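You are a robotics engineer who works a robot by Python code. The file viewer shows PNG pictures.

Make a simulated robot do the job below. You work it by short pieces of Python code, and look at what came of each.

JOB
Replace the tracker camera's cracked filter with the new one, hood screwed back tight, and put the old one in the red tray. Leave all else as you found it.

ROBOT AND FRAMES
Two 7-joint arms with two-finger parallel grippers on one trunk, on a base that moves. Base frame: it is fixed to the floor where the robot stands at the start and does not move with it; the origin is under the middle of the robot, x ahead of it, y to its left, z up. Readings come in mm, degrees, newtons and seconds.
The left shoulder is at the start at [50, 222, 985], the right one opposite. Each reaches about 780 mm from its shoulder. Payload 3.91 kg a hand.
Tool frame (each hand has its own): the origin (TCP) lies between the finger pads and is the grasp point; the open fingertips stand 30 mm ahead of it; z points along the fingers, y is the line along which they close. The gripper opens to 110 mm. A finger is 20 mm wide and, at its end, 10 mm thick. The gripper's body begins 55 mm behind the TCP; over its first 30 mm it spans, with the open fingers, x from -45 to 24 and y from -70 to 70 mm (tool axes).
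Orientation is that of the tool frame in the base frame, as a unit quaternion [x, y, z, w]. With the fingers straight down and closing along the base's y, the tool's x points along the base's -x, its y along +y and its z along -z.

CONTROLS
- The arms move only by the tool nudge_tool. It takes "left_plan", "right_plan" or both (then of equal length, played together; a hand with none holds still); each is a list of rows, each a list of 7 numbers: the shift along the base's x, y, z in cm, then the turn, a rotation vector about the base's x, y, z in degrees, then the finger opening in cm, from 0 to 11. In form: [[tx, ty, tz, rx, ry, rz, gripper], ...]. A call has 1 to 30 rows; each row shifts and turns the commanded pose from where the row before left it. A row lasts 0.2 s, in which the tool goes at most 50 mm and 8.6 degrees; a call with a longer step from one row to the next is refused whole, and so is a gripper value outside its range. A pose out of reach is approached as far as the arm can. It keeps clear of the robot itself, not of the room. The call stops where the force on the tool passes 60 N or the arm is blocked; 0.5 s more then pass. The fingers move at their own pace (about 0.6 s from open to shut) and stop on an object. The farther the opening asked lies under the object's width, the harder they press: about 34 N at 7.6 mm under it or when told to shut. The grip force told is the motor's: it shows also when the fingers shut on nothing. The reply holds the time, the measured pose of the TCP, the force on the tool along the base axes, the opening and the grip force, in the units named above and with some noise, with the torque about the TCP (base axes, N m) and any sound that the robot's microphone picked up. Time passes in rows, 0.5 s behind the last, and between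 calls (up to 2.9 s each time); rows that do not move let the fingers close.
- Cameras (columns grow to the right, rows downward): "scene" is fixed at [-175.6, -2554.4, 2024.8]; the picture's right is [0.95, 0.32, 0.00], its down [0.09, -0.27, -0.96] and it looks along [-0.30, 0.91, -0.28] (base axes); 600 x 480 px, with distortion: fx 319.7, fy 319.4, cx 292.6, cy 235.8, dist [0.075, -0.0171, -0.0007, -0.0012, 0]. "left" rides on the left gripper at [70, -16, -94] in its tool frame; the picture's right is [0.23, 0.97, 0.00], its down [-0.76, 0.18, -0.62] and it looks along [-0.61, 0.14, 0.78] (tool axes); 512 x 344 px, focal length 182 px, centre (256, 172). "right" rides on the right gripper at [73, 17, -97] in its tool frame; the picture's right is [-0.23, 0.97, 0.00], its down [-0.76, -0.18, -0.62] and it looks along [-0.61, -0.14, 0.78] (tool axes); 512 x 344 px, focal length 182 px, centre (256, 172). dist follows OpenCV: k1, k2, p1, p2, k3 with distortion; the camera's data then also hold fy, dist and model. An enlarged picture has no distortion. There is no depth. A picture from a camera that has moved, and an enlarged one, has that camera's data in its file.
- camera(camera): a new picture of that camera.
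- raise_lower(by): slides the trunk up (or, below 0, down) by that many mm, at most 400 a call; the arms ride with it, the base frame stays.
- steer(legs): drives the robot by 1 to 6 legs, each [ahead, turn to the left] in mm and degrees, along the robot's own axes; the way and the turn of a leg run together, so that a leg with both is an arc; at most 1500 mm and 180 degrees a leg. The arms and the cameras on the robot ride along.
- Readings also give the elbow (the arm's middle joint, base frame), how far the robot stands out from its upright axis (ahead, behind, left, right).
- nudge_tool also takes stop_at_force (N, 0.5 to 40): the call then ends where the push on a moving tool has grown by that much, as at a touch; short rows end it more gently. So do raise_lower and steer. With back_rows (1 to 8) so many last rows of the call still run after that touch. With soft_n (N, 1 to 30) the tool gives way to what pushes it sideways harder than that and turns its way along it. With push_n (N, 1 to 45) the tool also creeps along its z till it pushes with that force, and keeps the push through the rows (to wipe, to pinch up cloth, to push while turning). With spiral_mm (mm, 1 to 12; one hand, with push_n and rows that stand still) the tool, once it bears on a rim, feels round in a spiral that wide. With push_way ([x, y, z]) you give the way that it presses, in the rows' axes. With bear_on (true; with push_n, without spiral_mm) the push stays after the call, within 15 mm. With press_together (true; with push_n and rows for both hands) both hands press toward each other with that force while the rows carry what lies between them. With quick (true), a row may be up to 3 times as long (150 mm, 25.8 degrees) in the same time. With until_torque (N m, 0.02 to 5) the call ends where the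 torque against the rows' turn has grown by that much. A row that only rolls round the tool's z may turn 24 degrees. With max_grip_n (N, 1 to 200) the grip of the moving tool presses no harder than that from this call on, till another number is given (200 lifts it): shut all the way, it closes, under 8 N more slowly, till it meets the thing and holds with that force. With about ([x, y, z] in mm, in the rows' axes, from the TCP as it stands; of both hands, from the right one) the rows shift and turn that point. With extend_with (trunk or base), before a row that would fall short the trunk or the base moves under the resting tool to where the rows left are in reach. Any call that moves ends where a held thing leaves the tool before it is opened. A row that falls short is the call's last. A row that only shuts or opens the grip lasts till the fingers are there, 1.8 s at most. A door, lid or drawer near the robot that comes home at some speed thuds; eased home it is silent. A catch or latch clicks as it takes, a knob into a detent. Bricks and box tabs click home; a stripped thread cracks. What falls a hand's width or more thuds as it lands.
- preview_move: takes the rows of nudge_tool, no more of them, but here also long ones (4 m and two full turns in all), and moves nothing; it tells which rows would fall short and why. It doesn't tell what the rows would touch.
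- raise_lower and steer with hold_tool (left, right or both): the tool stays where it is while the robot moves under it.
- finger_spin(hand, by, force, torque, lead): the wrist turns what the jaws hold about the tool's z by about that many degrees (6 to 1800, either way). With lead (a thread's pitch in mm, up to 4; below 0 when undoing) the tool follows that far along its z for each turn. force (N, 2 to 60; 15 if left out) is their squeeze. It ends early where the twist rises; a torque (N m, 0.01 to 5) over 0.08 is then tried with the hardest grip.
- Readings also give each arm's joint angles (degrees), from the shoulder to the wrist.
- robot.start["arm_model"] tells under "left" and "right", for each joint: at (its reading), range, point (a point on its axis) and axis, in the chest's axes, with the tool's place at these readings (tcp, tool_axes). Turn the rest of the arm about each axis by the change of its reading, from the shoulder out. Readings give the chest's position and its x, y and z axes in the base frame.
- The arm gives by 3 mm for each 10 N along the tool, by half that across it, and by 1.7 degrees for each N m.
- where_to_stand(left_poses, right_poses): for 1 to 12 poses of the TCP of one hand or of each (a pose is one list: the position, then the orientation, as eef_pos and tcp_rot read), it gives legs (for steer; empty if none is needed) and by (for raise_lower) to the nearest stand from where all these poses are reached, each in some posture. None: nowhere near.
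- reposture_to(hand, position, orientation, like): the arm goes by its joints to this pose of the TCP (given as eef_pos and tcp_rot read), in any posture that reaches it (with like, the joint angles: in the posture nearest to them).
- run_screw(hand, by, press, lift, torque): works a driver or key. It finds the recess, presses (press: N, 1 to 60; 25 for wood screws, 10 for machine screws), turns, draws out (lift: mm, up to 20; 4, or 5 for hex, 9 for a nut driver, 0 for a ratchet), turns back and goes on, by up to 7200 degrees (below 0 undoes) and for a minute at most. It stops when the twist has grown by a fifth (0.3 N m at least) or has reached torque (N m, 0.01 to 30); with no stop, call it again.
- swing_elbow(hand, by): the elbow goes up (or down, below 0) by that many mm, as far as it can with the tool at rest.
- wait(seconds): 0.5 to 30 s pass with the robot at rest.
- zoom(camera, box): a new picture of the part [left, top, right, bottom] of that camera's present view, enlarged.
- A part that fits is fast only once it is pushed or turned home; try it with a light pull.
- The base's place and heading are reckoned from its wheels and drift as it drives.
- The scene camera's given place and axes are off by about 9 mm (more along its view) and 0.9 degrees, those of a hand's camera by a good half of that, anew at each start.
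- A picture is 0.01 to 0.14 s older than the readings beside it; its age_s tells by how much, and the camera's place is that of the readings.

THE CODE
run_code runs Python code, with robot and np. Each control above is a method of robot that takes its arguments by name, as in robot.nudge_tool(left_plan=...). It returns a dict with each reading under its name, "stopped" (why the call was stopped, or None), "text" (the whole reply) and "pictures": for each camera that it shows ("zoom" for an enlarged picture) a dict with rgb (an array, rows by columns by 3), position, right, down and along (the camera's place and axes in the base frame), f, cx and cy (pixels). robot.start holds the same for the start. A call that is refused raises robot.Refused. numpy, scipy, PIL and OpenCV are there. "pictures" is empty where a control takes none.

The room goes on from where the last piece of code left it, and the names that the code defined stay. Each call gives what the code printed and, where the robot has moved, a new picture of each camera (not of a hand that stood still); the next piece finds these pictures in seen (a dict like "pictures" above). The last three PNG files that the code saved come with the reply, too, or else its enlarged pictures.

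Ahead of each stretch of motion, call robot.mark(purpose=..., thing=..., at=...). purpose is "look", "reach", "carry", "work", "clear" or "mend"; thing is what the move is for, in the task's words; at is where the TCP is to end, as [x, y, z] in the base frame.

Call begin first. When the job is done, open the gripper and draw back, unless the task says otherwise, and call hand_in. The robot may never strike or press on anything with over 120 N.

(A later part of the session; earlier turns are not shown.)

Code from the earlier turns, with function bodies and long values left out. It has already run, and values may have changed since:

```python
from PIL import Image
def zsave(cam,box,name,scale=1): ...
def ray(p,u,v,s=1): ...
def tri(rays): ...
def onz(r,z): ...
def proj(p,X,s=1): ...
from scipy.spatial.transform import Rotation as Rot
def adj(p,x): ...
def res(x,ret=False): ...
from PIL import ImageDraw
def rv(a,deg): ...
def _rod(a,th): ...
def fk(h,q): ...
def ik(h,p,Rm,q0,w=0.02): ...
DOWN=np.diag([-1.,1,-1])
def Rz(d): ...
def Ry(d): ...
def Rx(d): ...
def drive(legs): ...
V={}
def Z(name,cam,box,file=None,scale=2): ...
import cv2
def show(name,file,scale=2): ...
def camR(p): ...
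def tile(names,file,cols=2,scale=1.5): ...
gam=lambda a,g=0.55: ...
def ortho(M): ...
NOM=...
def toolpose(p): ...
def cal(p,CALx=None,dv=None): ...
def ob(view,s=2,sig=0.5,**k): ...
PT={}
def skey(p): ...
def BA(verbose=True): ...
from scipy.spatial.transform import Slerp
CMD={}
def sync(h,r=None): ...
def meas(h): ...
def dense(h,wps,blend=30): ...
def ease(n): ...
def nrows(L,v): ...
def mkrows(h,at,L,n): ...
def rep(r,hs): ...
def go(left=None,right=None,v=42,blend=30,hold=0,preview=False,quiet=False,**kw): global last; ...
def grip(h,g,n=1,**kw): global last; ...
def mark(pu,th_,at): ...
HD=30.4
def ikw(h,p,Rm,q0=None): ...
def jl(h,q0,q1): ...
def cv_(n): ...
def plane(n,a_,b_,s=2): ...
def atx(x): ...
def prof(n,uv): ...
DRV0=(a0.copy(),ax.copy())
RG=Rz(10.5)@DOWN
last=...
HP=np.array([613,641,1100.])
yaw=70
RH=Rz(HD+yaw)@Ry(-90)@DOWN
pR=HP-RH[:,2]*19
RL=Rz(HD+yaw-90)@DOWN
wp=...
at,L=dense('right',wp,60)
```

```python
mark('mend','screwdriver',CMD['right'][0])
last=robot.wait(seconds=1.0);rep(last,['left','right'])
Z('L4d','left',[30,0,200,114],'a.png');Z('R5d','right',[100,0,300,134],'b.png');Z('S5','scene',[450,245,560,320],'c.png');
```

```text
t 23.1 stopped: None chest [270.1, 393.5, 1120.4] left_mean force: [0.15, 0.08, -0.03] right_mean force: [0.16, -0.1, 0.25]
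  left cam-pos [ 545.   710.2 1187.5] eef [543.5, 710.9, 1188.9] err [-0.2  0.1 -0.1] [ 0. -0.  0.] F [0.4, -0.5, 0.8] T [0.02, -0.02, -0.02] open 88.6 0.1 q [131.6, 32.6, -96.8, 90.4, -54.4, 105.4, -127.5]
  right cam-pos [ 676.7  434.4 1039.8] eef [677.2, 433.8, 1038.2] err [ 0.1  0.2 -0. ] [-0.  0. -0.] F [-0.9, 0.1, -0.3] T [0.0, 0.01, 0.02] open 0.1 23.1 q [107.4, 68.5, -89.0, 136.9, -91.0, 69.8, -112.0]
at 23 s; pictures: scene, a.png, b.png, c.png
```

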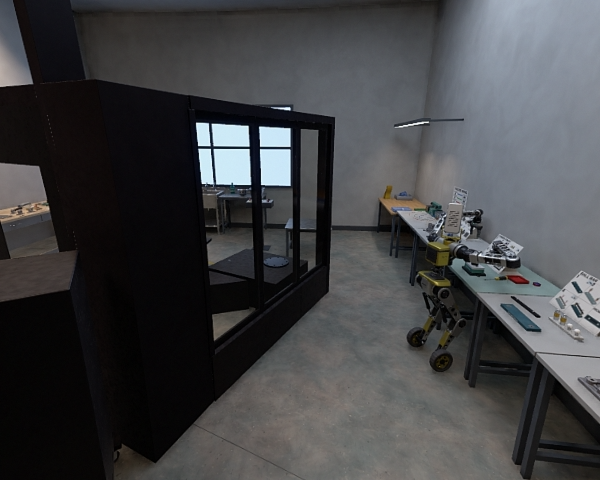

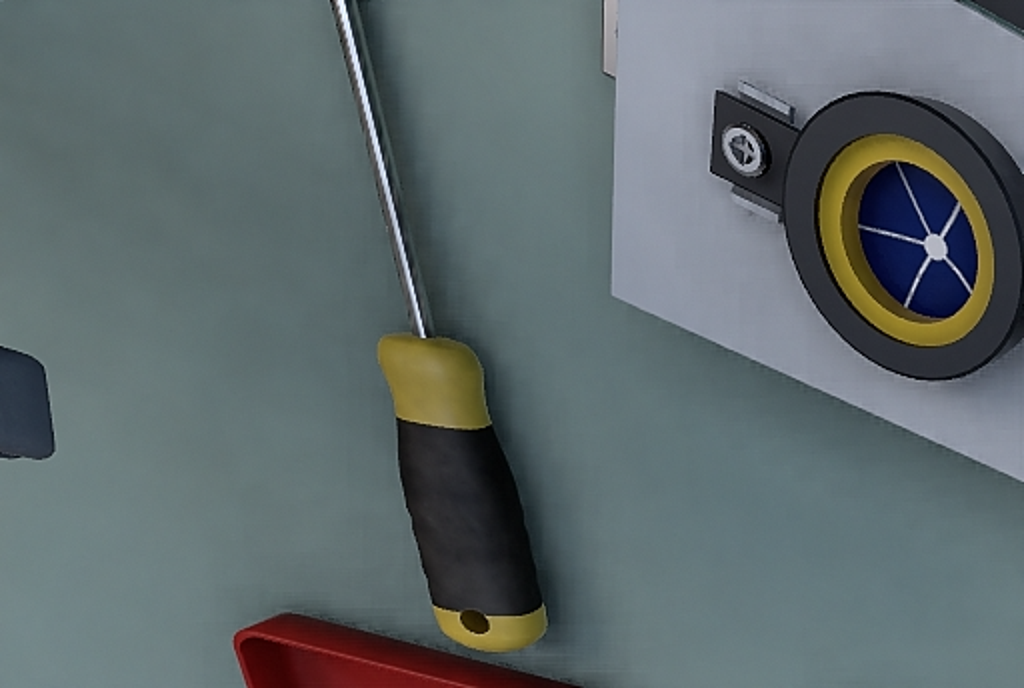

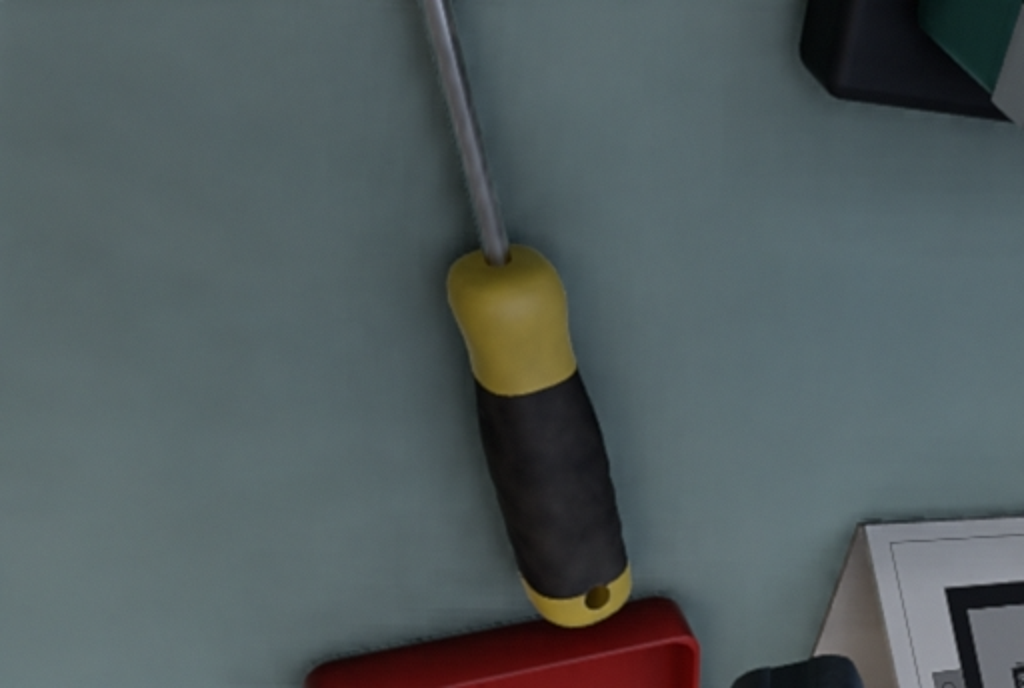

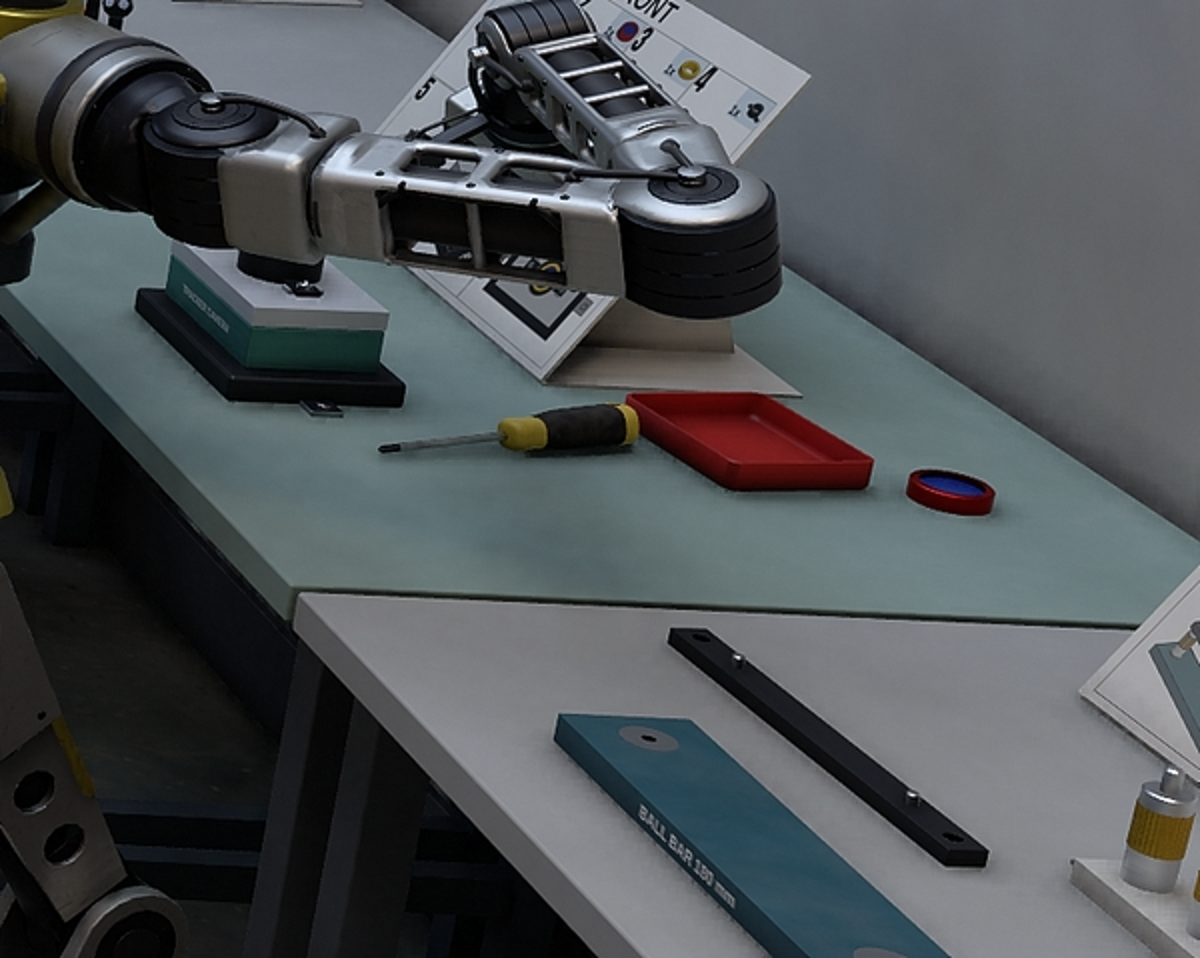

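```python
ob('L3t',B=(648,128),C=(568,384),D=(178,208),bL=(669,272),sR=(270,106),sL=(520,231),crack=(407,175),h1=(750,525),h2=(809,550),hb=(700,501),c0=(329,521),c1=(352,560))
ob('L4d',D=(612,294),sR=(742,151),crack=(935,247),e_neck=(423,336),e_hole=(475,622))
ob('R4',D=(650,101),C=(1014,147),h1=(973,212),c0=(546,401),c1=(586,436))
ob('R5d',c0=(891,543),c1=(945,589));ob('R5d',sig=1,e_neck=(497,262),e_hole=(597,597))
BA()
pl=[plane('L4d',(345,0),(423,336)),plane('R5d',(438,0),(497,262)),plane('L4d',(345,0),(487,605)),plane('R5d',(438,0),(574,572))]
N=np.array([p_[0] for p_ in pl]);dd=np.array([p_[1] for p_ in pl])
a0=atx(PT['e_neck'][0]);ax=atx(766)-atx(600);ax/=np.linalg.norm(ax);print(a0,ax*100,np.degrees(np.arctan2(ax[1],ax[0])))
for uv in [(447,285),(563,280),(478,410),(594,400),(497,500),(612,480),(521,578),(628,565),(582,627)]: print(uv,prof('R5d',uv))
hv=PT['e_hole']-a0;hv-=ax*(hv@ax);print('hole',hv,hv@np.cross([0,0,1],ax))
hv=PT['dhole']-DRV0[0];hv-=DRV0[1]*(hv@DRV0[1]);print('hole0',hv)
```

```text
cost 48.5 n 126 finger [ 9.8 55.5 29.8]
left [-0.65, -0.18, -0.35, 10.93, -3.96, -11.41] [0.07, 0.11, 0.06, 0.49, 0.29, 0.65]
right [-0.26, 0.19, -0.39, -3.61, -2.64, -3.81] [0.07, 0.11, 0.07, 0.43, 0.26, 0.59]
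scene [-0.0, -0.0, -0.0, 0.0, 0.0, 0.0] [0.7, 0.7, 0.7, 12.0, 12.0, 12.0]
A [523.6 492.8 924.6] [0.4 0.4 0.7]
B [491.7 648.9 924.5] [0.4 0.4 0.7]
C [588.7 668.9 924.6] [0.5 0.4 0.7]
D [620.7 512.6 924.6] [0.4 0.4 0.6]
bL [535.3 685.4 856.6] [0.6 0.5 1. ]
c0 [753.5 594.8 862.3] [0.6 0.5 0.8]
c1 [759.1 615.7 878. ] [0.6 0.5 0.8]
crack [556.1 583.3 934.1] [0.5 0.4 0.9]
dhole [751.7 394.7 882.7] [1.4 0.5 1.7]
dneck [666.3 380.5 862.4] [0.7 0.5 1.7]
dtip [566.3 360.5 855.3] [2.2 2.4 4.6]
e_hole [771.3 479.1 882. ] [0.9 0.5 1.1]
e_neck [693.  440.3 862.5] [0.7 0.5 1.1]
h1 [614.2 796.2 859.2] [0.7 0.6 0.9]
h2 [606.2 835.4 859.2] [0.7 0.6 0.9]
hb [620.7 765.  856.6] [0.7 0.5 1. ]
k1 [602.7 773.8 859.2] [0.7 0.5 0.9]
k2 [633.4 780.2 859.2] [0.7 0.5 0.9]
k3 [617.6 857.8 859.2] [0.7 0.7 0.9]
sL [547.3 625.8 932.4] [0.5 0.4 0.8]
sR [566.  535.4 932.4] [0.5 0.4 0.8]
[693.  440.6 862.6] [91.6 39.7  5.6] 23.401549398428227
(447, 285) (np.float64(3.2), np.float64(12.6))
(563, 280) (np.float64(5.0), np.float64(-13.7))
(478, 410) (np.float64(33.2), np.float64(13.6))
(594, 400) (np.float64(34.6), np.float64(-16.1))
(497, 500) (np.float64(59.3), np.float64(15.4))
(612, 480) (np.float64(58.4), np.float64(-17.3))
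(521, 578) (np.float64(86.7), np.float64(15.0))
(628, 565) (np.float64(88.2), np.float64(-17.9))
(582, 627) (np.float64(110.7), np.float64(0.4))
hole [-2.4  3.6 14.4] 4.23438499321886
hole0 [-0.5 -1.6 14.9]
at 23 s; pictures: none, as the robot has not moved
```

```python
gp=a0+52*ax;gp[2]=882.8;RG=Rz(23.6)@DOWN
mark('mend','screwdriver',gp)
CMD['right'][2]=0;CMD['left'][2]=88.6
go(right=[(gp+[0,0,70],RG,54),(gp,RG,54)],v=36,blend=35)
print(meas('right')[0]-gp)
Z('R6d','right',[160,30,400,191],'a.png');
```

```text
t 25.6 stopped: None chest [270.1, 393.4, 1120.1] right joints allow a turn about the tool's z of: [280.0, -50.0]
  right cam-pos [743.1 463.1 882.3] eef [743.0, 461.6, 882.8] err [ 2.5  1.9 -0.5] [ 0.  -0.1 -0.2] F [-0.4, 0.3, 0.6] T [0.03, -0.01, -0.02] open 54.0 0.0 q [93.4, 43.2, -103.2, 102.6, -90.0, 78.7, -114.1]
[ 2.5  1.9 -0.5]
at 26 s; pictures: scene, right, a.png
```

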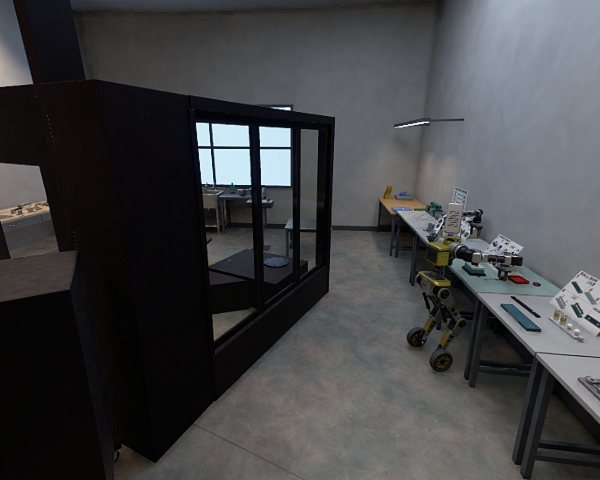

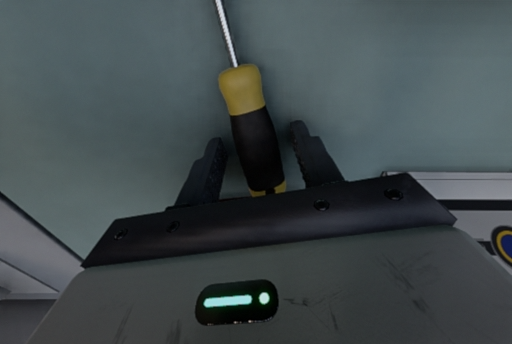

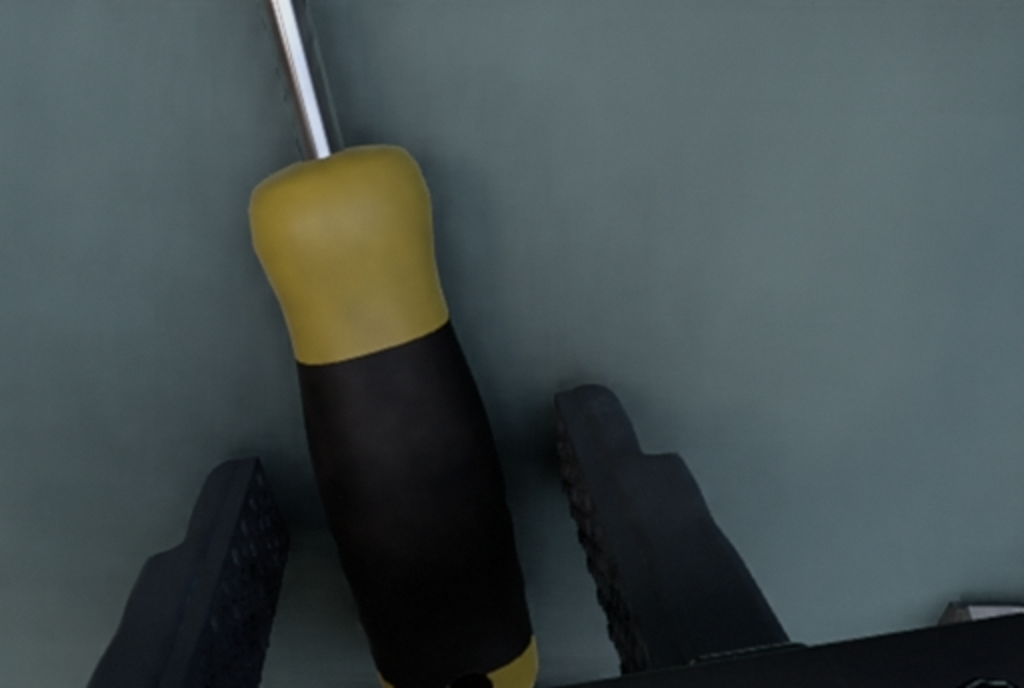

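```python
axh=np.array([ax[0],ax[1],0])
go(right=[(CMD['right'][0]-4*axh,None,40)],quiet=True)
grip('right',0)
Z('R7d','right',[160,30,400,191],'a.png');GRASP1=meas('right')
mark('carry','screwdriver',CMD['right'][0]+[0,0,30])
go(right=[(CMD['right'][0]+[0,0,30],)],v=10,hold=2)
Z('R8d','right',[160,30,400,191],'b.png');Z('S6','scene',[485,262,535,300],'c.png');
```

```text
t 26.7 stopped: None chest [270.1, 393.5, 1120.1] left_mean force: [-0.31, 0.04, -0.22] right_mean force: [-0.21, 0.2, 0.25] right joints allow a turn about the tool's z of: [280.0, -50.0]
  right cam-pos [737.  460.7 882.6] eef [737.2, 459.9, 882.6] err [ 0.   1.1 -0.2] [ 0.  -0.2 -0.1] F [0.4, 0.6, 0.5] T [0.0, -0.03, 0.0] open 32.5 34.0 q [93.4, 43.7, -103.3, 104.0, -90.4, 78.7, -113.2]
t 28.2 stopped: None chest [270.1, 393.5, 1120.1] left_mean force: [0.47, -0.37, 0.01] right_mean force: [0.19, -0.03, -0.82] right joints allow a turn about the tool's z of: [280.0, -50.0]
  right cam-pos [736.4 459.4 912.2] eef [736.5, 459.5, 913.5] err [-0.6 -0.2 -0.6] [ 0.2 -0.1 -0.1] F [-0.2, 0.2, -0.9] T [0.0, -0.04, 0.01] open 32.5 33.8 q [96.3, 44.4, -101.2, 105.1, -87.5, 82.2, -113.1]
at 28 s; pictures: scene, right, a.png, b.png, c.png
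```

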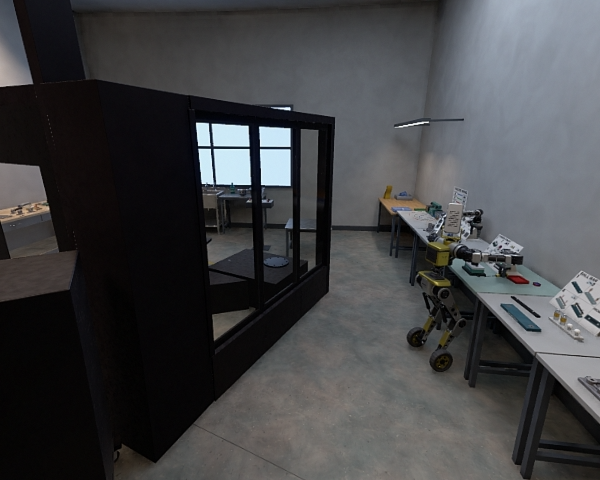

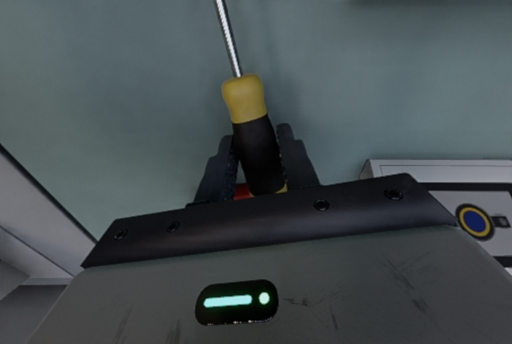

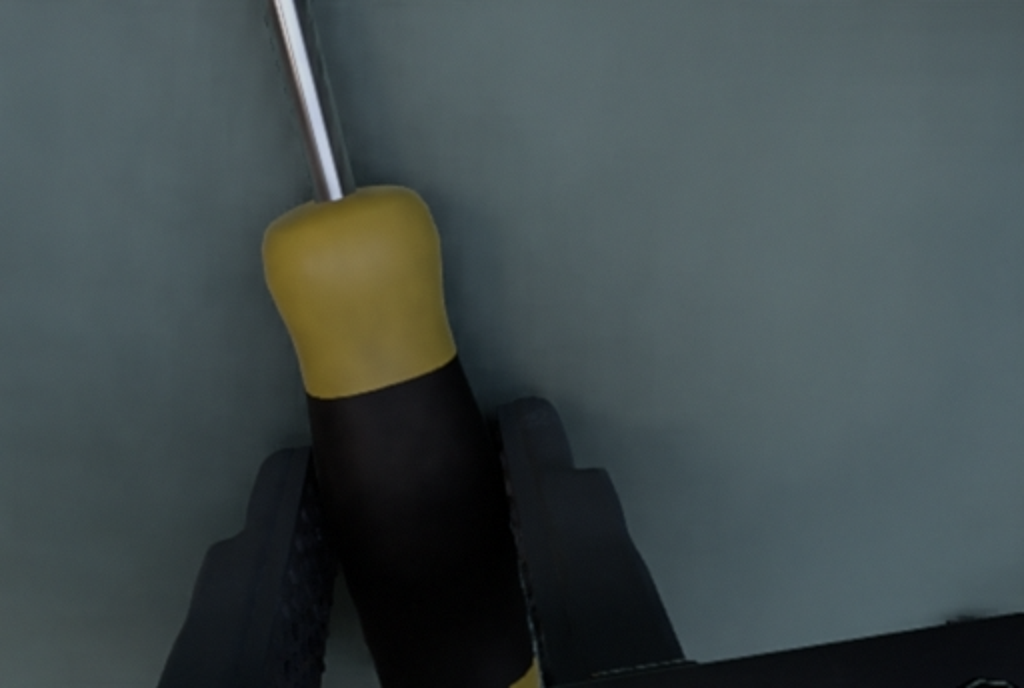

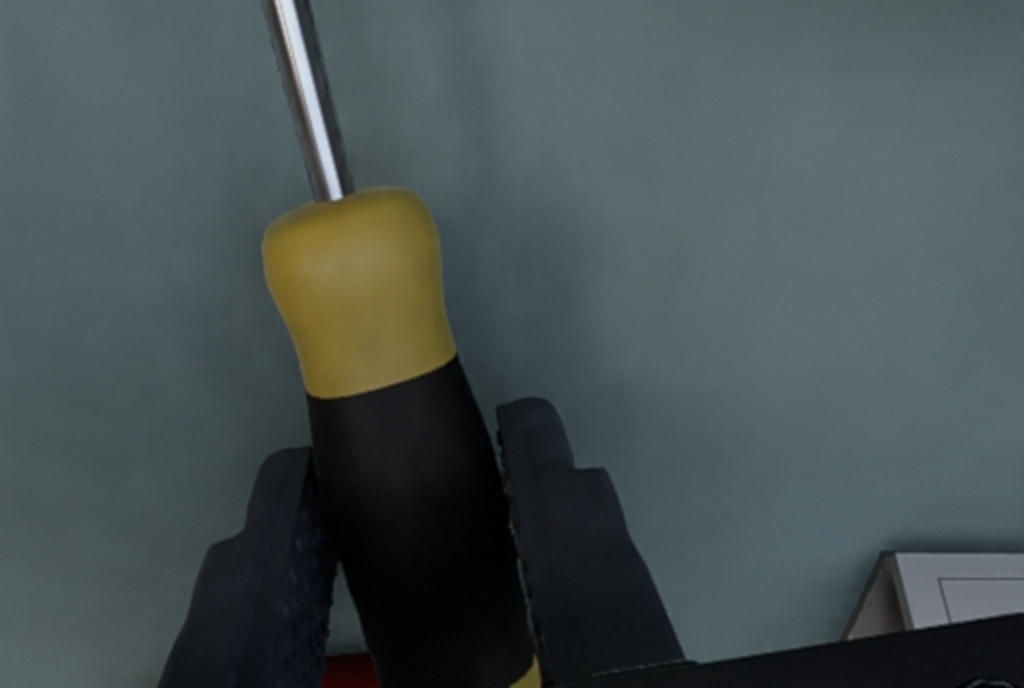

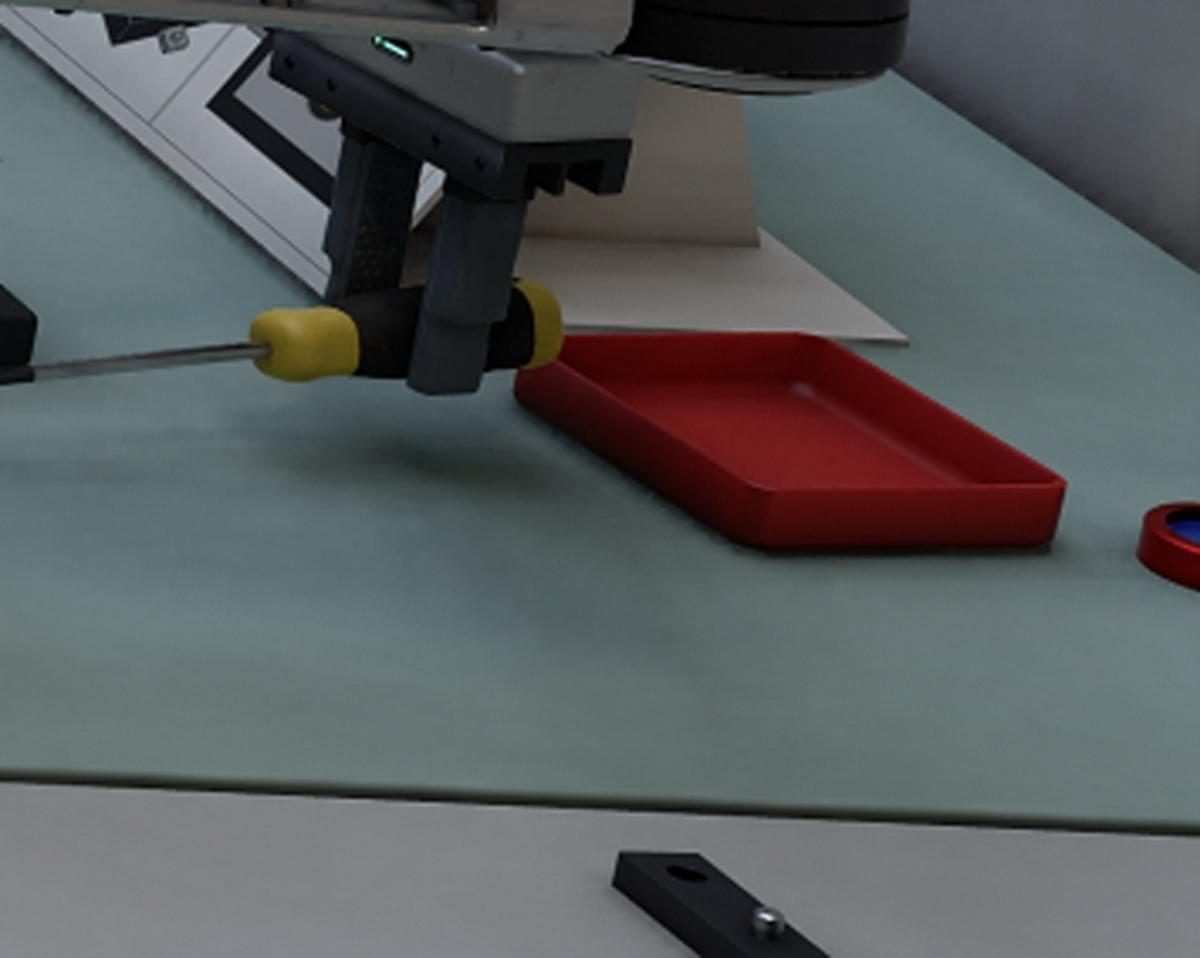

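```python
def toolplane(n,a_,b_,s=2):
    t,Rt=toolpose(V[n]);c=cal(n);o,d1=ray(c,*a_,s);_,d2=ray(c,*b_,s);nn=np.cross(d1,d2);nn/=np.linalg.norm(nn);return Rt.T@nn,nn@(o-t)
nn,d_=toolplane('R8d',(286,0),(335,196))
for x_ in (0,48,148):
    z_=17.3+0.056*x_;print(x_,(d_-nn[0]*x_-nn[2]*z_)/nn[1],z_)
HP=np.array([613,641,1128.])
RH=Rz(HD+70)@Ry(-86.8)@DOWN;pR=HP-RH[:,2]*17.3
wp=[(CMD['right'][0]+[0,0,70],None),(np.array([705,520,1105.]),Slerp([0,1],Rot.from_matrix([RG,RH]))(0.55).as_matrix()),(pR,RH)]
at,L=dense('right',wp,60)
for s_ in np.linspace(0,L,10):
    p_,R_,_=at(s_);print(p_,'tip',p_+R_@[150,0,26],'butt',p_+R_@[-53,0,15])
r=go(right=wp,left=[([613,641,1228],RL,60)],preview=True,blend=60,v=30)
if 'every row' in r['text']:
    mark('carry','screwdriver',pR)
    go(right=wp,left=[([613,641,1228],RL,60)],blend=60,v=30)
    Z('L5t','left',[90,0,330,161],'a.png');Z('R9','right',[130,0,400,181],'b.png');Z('S7','scene',[450,228,510,276],'c.png');
```

```text
0 -0.438229713801885 17.3
48 -0.3967351454055545 19.988
148 -0.31028812791320054 25.588
[737.  459.6 912.8] tip [599.5 399.6 886.8] butt [785.6 480.8 897.8]
[735.1 463.3 977.9] tip [600.5 399.8 945.6] butt [783.2 486.8 965.2]
[ 729.   474.7 1013.3] tip [605.3 403.3 960.7] butt [ 774.9  504.8 1008.3]
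[ 721.8  488.2 1040.7] tip [613.8 413.  964.3] butt [ 763.4  524.1 1045.6]
[ 714.7  501.8 1068.1] tip [624.5 428.9 969.3] butt [ 750.3  540.9 1083.2]
[ 706.3  516.3 1094. ] tip [635.3 452.1 975.6] butt [ 734.9  556.1 1119.1]
[ 689.   538.7 1109.1] tip [637.4 488.7 974.9] butt [ 709.7  576.5 1143.3]
[ 664.8  567.  1115.8] tip [631.6 536.1 970.5] butt [ 677.3  600.3 1157.9]
[ 640.5  595.5 1122.4] tip [623.7 587.5 971.3] butt [ 644.8  621.9 1170.5]
[ 616.1  624.  1129. ] tip [612.9 641.3 977.7] butt [ 612.9  641.7 1181. ]
26 rows; every row is in reach
t 33.8 stopped: None chest [271.1, 393.1, 1120.6] left joints allow a turn about the tool's z of: [30.0, -340.0] right joints allow a turn about the tool's z of: [360.0, -70.0]
  left cam-pos [ 611.6  640.7 1228.3] eef [610.9, 640.0, 1229.2] err [-1.4 -0.3  0.3] [0.1 0.1 0.3] F [1.3, -0.7, -1.1] T [-0.01, 0.0, 0.0] open 61.4 0.0 q [130.8, 12.4, -93.1, 68.1, -53.9, 109.4, -138.8]
  right cam-pos [ 615.5  624.6 1128.8] eef [615.8, 624.2, 1130.1] err [-0.6  0.6 -0.2] [-0.1 -0.3 -0.2] F [0.2, 0.6, -1.7] T [-0.04, 0.01, -0.01] open 32.5 33.8 q [84.1, 47.4, -79.2, 124.6, -122.8, 12.9, -147.3]
at 34 s; pictures: scene, right, left, a.png, b.png, c.png
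```

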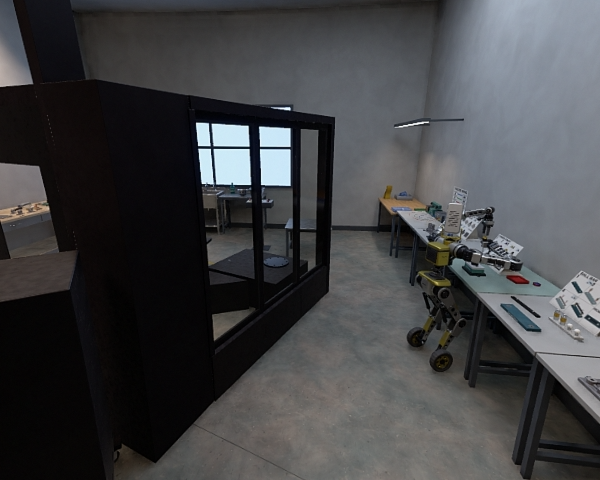

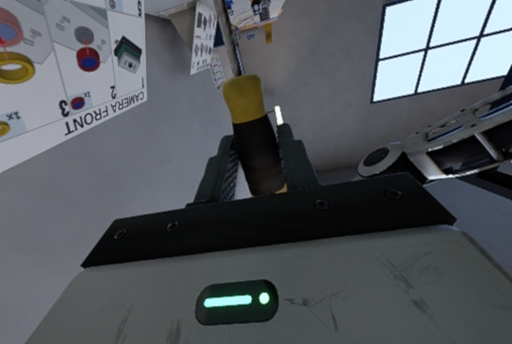

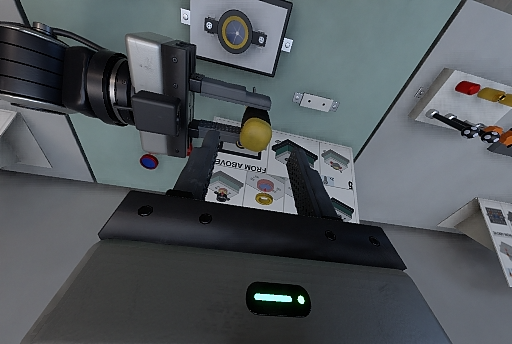

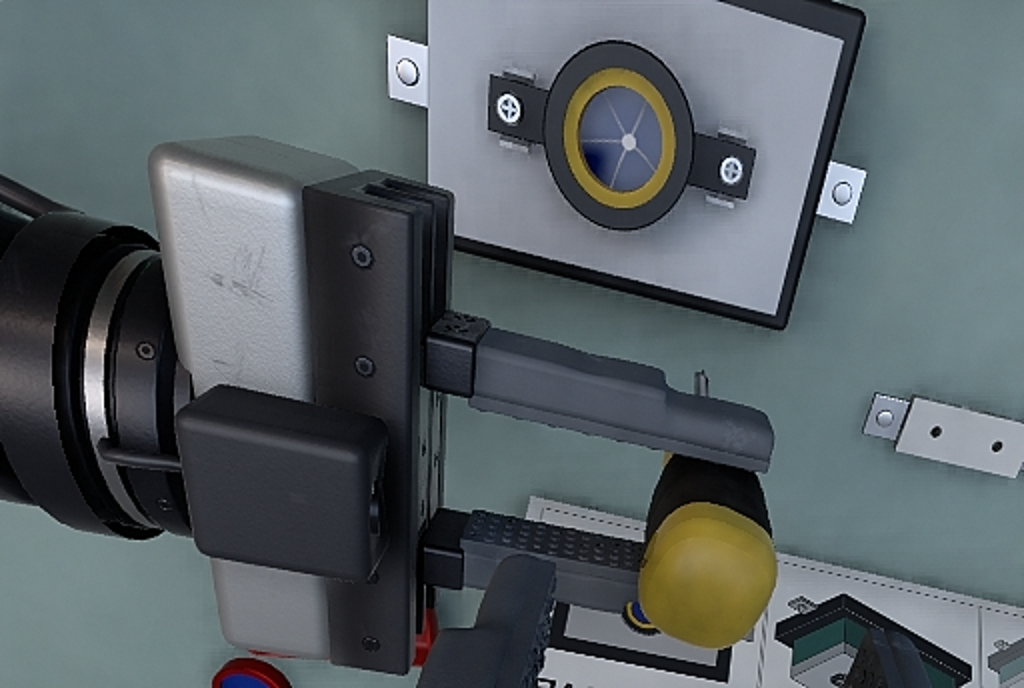

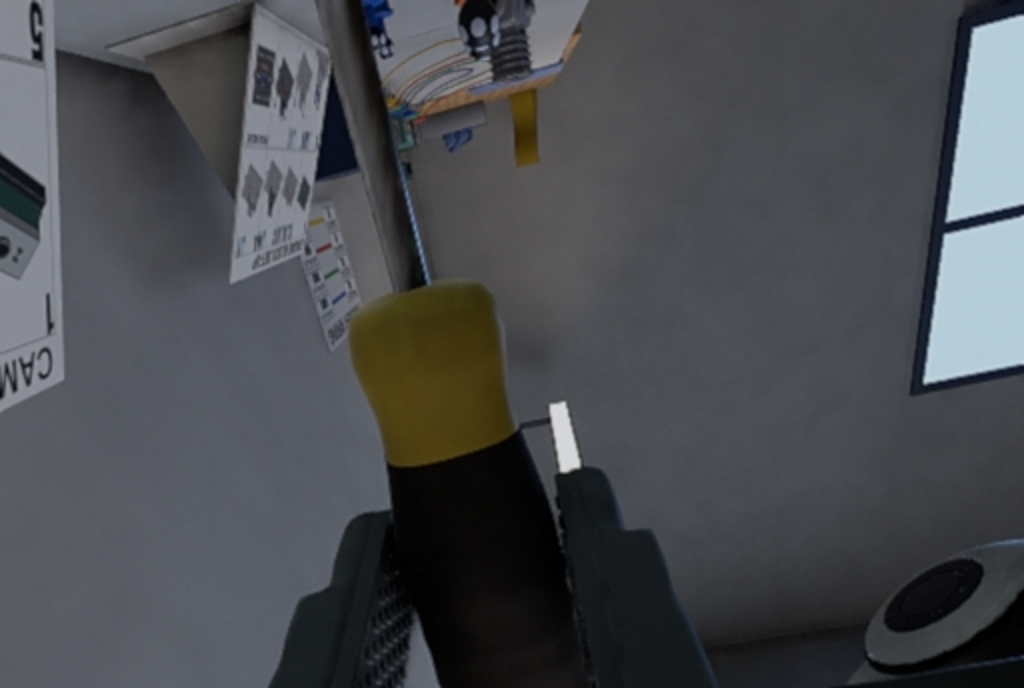

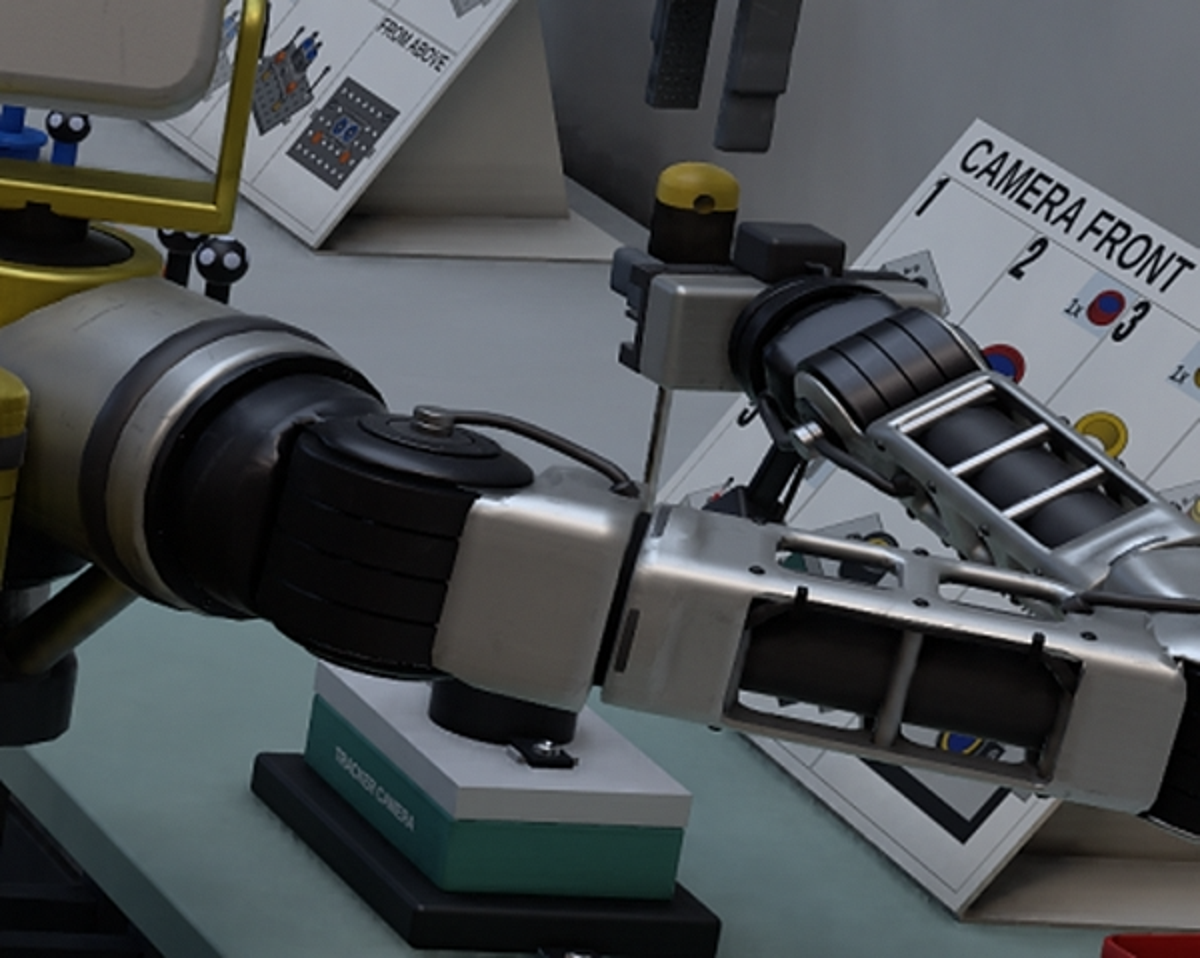

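```python
def rect(n,center,z,half=40,res=8,ang=0):
    c=cv_(n) if isinstance(n,str) else n
    g=(np.arange(2*half*res)+0.5)/res-half
    E,Nn=np.meshgrid(g,g)  # picture: up = +u (inward), right = -w
    u=Rz(ang)[:,0];w=Rz(ang)[:,1]
    X=np.array([center[0],center[1],z])-Nn[...,None]*u-E[...,None]*w
    uv=proj(c,X.reshape(-1,3)).reshape(E.shape+(2,)).astype(np.float32)
    return cv2.remap(c['rgb'],uv[...,0],uv[...,1],cv2.INTER_CUBIC)
def grid(im,half,res,step=10):
    im=im.copy()
    for k in range(-(half//step)*step,half+1,step):
        i=int((k+half)*res)
        if i<im.shape[0]:
            col=np.array([255,0,0] if k==0 else [0,255,255]);im[i,::3]=col;im[::3,i]=col
    return im
def overlay(n,curves,file,s=2,g=1):
    c=cv_(n);im=Image.fromarray(gam(c['rgb'],g));im=im.resize((im.width*s,im.height*s),Image.BICUBIC);d=ImageDraw.Draw(im)
    for X in curves:
        for u,v in np.atleast_2d(proj(c,np.atleast_2d(X),s)): d.ellipse([u-1,v-1,u+1,v+1],fill=(255,0,255))
    im.save(file)
def circ(c,r,n=48):
    t=np.linspace(0,2*np.pi,n,endpoint=False);return np.array(c)+r*np.c_[np.cos(t),np.sin(t),0*t]
Z('L5b','left',[195,80,315,160]);Z('L5k','left',[172,0,300,86],'c.png')
tr,Rr=meas('right')
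axis=lambda x_: tr+Rr@[x_,-0.4,17.3+0.056*x_]
print(axis(-45),axis(150))
overlay('L5b',[circ(axis(-40),16),np.array([axis(x_) for x_ in range(-50,151,10)]),np.array([tr+Rr@[sx*10,sy*16.25,30] for sx in(-1,1) for sy in (-1,1)])],'a.png')
Image.fromarray(grid(rect('L5b',axis(-42),axis(-42)[2],35,10,10.4),35,10)).save('b.png')
for z_ in (1172,1160,1150): go(left=[([613,641,z_],RL,52)],preview=True,v=15)
```

```text
[ 612.7  641.8 1172.9] [613.6 641.5 977.5]
5 rows; every row is in reach
7 rows; every row is in reach
8 rows; every row is in reach
at 34 s; pictures: scene, c.png, a.png, b.png
```

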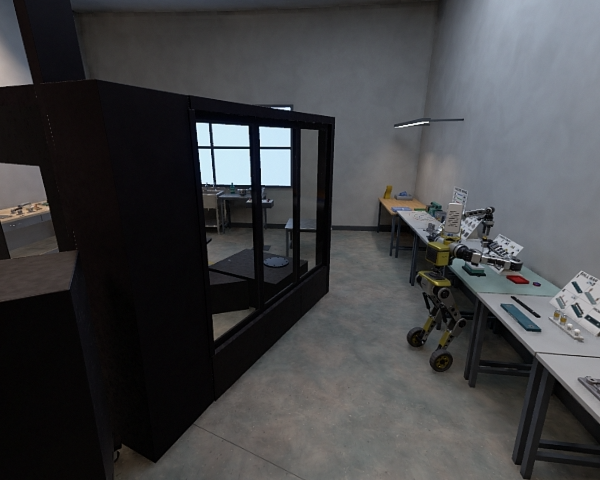

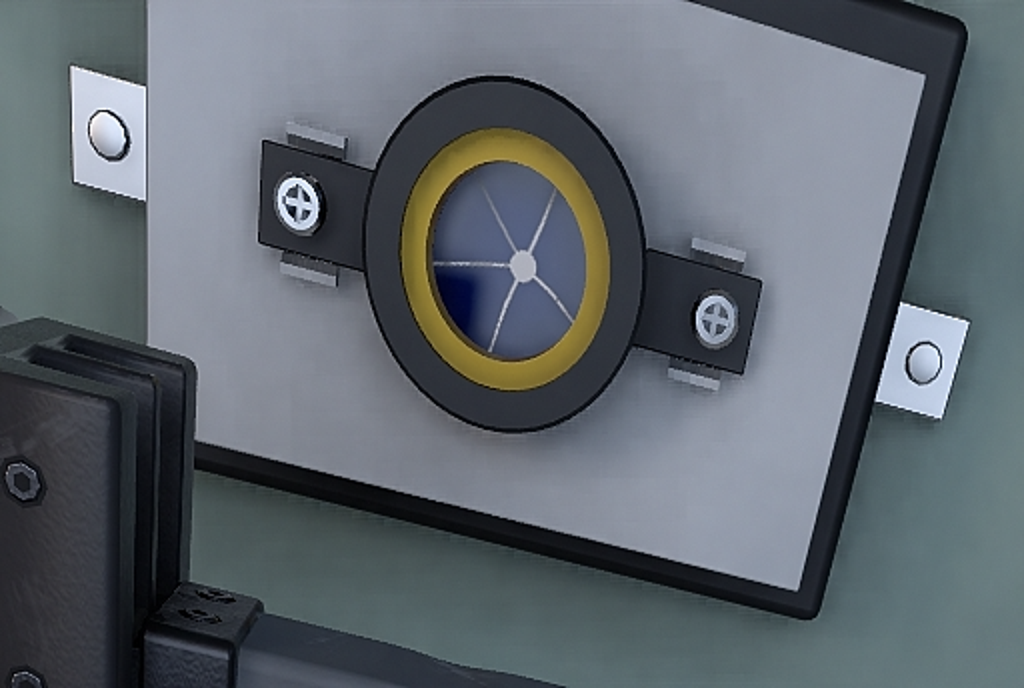

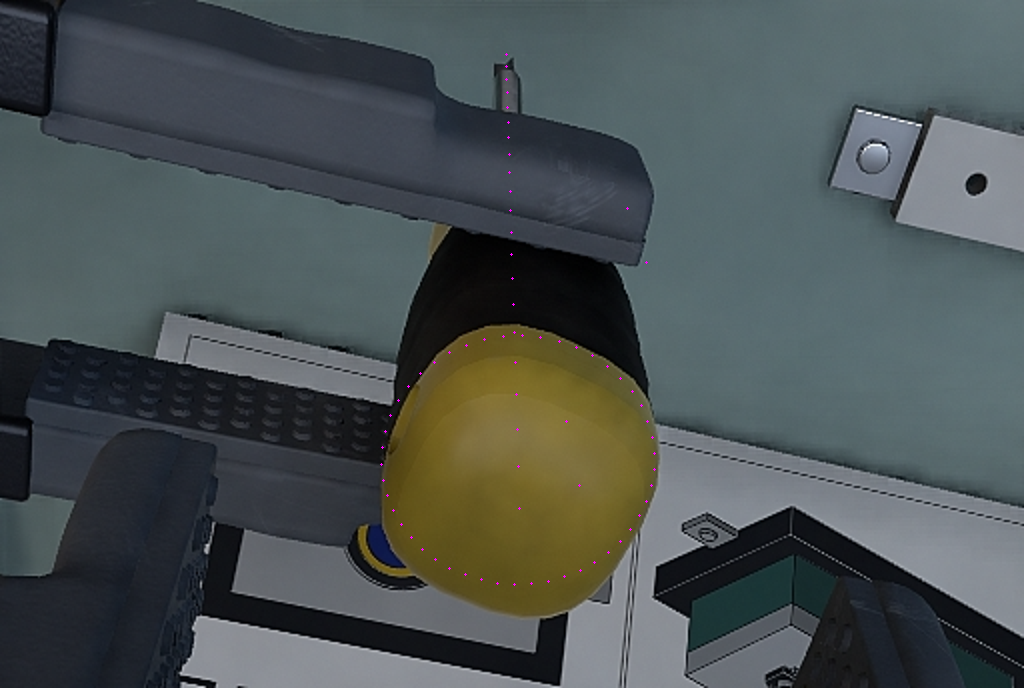

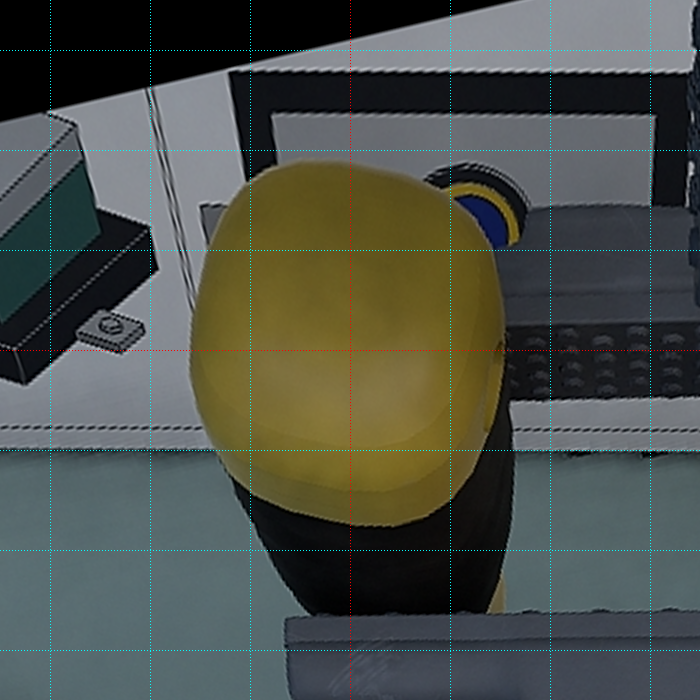

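```python
ob('L5k',B=(926,74),C=(799,591),bR=(107,133),bL=(925,361),sR=(297,203),sL=(716,319),crack=(523,266))
ob('L5b',hb=(874,157),h1=(976,184),c0=(189,335));ob('L5t',h2=(997,446))
BA()
tl,Rl=meas('left')
tg=np.array([612.9,641.8,1148.])
mark('reach','screwdriver',tg)
go(left=[(tg+[0,0,45],RL,52),(tg,RL,44)],v=18,blend=10)
Z('L6b','left',[150,40,360,181],'a.png');
```

```text
cost 58.8 n 148 finger [ 9.7 55.5 29.8]
left [-0.69, -0.12, -0.42, 10.79, -4.17, -11.43] [0.07, 0.09, 0.06, 0.47, 0.27, 0.63]
right [-0.25, 0.25, -0.4, -3.82, -2.6, -3.77] [0.07, 0.1, 0.07, 0.42, 0.25, 0.58]
scene [0.0, -0.0, -0.0, 0.0, 0.0, -0.0] [0.7, 0.7, 0.7, 12.0, 12.0, 12.0]
A [523.7 492.9 924.3] [0.4 0.4 0.7]
B [491.7 649.  924.2] [0.4 0.4 0.7]
C [588.8 669.1 924.3] [0.5 0.4 0.7]
D [620.8 512.8 924.3] [0.4 0.4 0.6]
bL [534.9 685.5 856.9] [0.5 0.5 0.9]
bR [577.7 476.3 856.9] [0.5 0.5 0.9]
c0 [753.6 595.  861.8] [0.6 0.4 0.8]
c1 [759.3 616.  877.5] [0.6 0.5 0.7]
crack [556.1 583.5 934. ] [0.4 0.4 0.8]
dhole [752.1 394.8 882. ] [1.4 0.5 1.7]
dneck [666.4 380.5 861.9] [0.7 0.5 1.7]
dtip [566.4 360.6 855.1] [2.2 2.4 4.6]
e_hole [771.7 479.4 881.3] [0.9 0.5 1.1]
e_neck [693.3 440.4 861.8] [0.7 0.5 1.1]
h1 [614.2 796.5 858.7] [0.6 0.6 0.9]
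h2 [606.1 835.6 858.7] [0.7 0.6 0.9]
hb [620.3 765.  856.8] [0.6 0.5 0.9]
k1 [602.6 774.  858.7] [0.6 0.5 0.9]
k2 [633.4 780.4 858.7] [0.7 0.5 0.9]
k3 [617.5 858.1 858.7] [0.7 0.6 0.9]
sL [547.3 626.  932.3] [0.4 0.4 0.7]
sR [566.  535.6 932.3] [0.4 0.4 0.7]
t 35.5 stopped: None chest [270.7, 395.2, 1120.9] left joints allow a turn about the tool's z of: [40.0, -330.0]
  left cam-pos [ 612.3  640.6 1148.2] eef [612.6, 639.3, 1148.8] err [-0.6 -1.2  0.2] [ 0.1 -0.   0.4] F [0.0, 0.5, 0.1] T [-0.04, -0.04, -0.01] open 44.1 0.0 q [125.1, 17.3, -96.2, 82.8, -57.3, 98.7, -133.4]
at 36 s; pictures: scene, left, a.png
```

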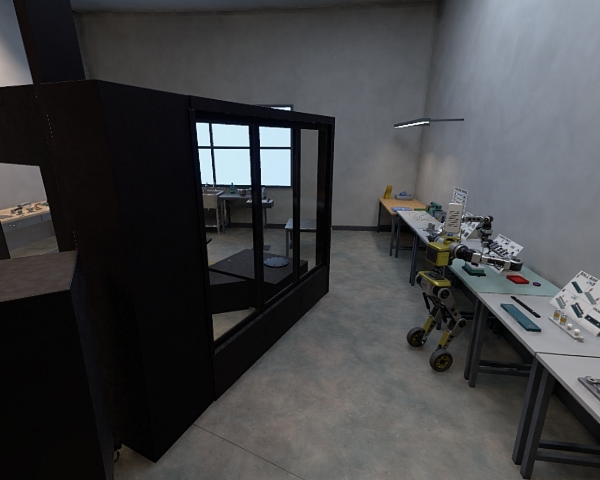

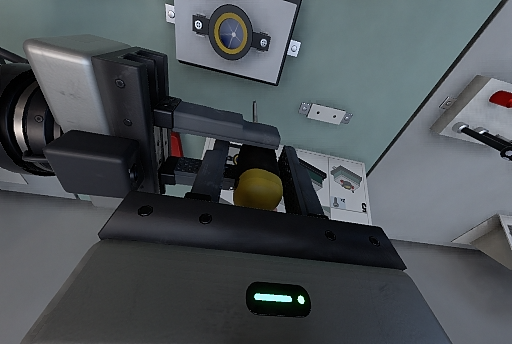

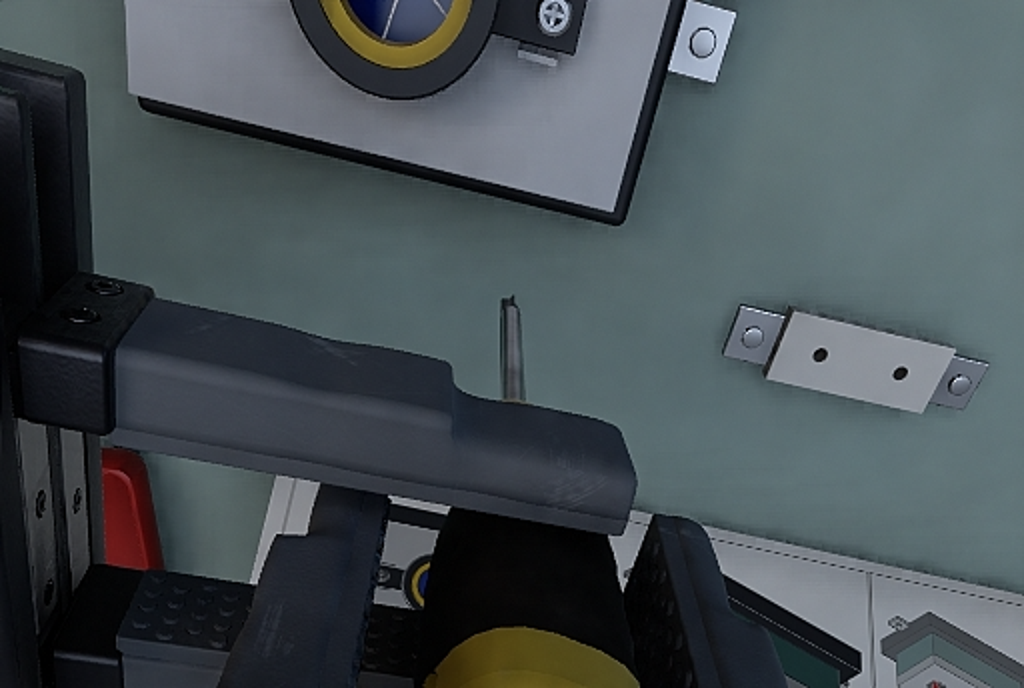

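```python
tr,Rr=meas('right');tl,Rl=meas('left')
off=axis(-20)-tl;off[2]=0;print(off,Rl.T@(axis(150)-tl))
HAND_R=(CMD['right'][0].copy(),CMD['right'][1].copy())
go(left=[(CMD['left'][0]+0.7*off,None,37)],quiet=True)
grip('left',0)
print(last['right_wrist_force'],last['right_wrist_torque'])
HAND_L=(CMD['left'][0].copy(),CMD['left'][1].copy());HAND_M=(meas('left'),meas('right'))
if 28<last['left_opening']<36:
    mark('clear','screwdriver',CMD['right'][0]-RH[:,2]*70)
    grip('right',52)
    rep(last,['left'])
Z('L7b','left',[150,40,360,181],'a.png');
```

```text
[0.6 0.9 0. ] [ -1.4  -0.1 170.5]
t 36.9 stopped: None chest [270.6, 395.1, 1120.9] left_mean force: [-0.05, 0.61, 0.07] right_mean force: [0.21, -0.64, -0.77] left joints allow a turn about the tool's z of: [40.0, -330.0]
  left cam-pos [ 612.7  640.3 1149.3] eef [612.4, 640.7, 1148.7] err [-0.6 -2.1  1.3] [ 0.2 -0.   0.4] F [-0.4, 1.4, 0.5] T [0.05, 0.0, -0.01] open 29.2 34.0 q [125.1, 17.3, -96.2, 82.6, -57.4, 98.9, -133.6]
[0.2, -1.0, -1.4] [-0.03, -0.03, 0.0]
t 37.5 stopped: None chest [270.6, 395.1, 1120.9] left_mean force: [-0.29, 0.51, -0.09] right_mean force: [0.33, -0.5, -0.23] right joints allow a turn about the tool's z of: [360.0, -70.0]
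  right cam-pos [ 615.8  622.5 1130. ] eef [618.4, 623.1, 1129.6] err [-0.3 -1.5  1.1] [-0.1 -0.2  0. ] F [0.1, -0.1, 0.1] T [-0.02, 0.03, 0.0] open 52.0 0.0 q [85.3, 47.7, -80.1, 124.5, -121.5, 12.2, -147.9]
t 37.5 stopped: None chest [270.6, 395.1, 1120.9] left_mean force: [-0.29, 0.51, -0.09] right_mean force: [0.33, -0.5, -0.23] right joints allow a turn about the tool's z of: [360.0, -70.0]
  left cam-pos [ 612.8  639.8 1149. ] eef [612.5, 640.2, 1148.4] err [-0.5 -2.6  1. ] [ 0.1 -0.1  0.4] F [0.1, -0.3, -0.1] T [0.0, 0.0, 0.0] open 29.2 33.8 q [125.1, 17.3, -96.2, 82.6, -57.4, 98.8, -133.6]
at 38 s; pictures: scene, right, left, a.png
```

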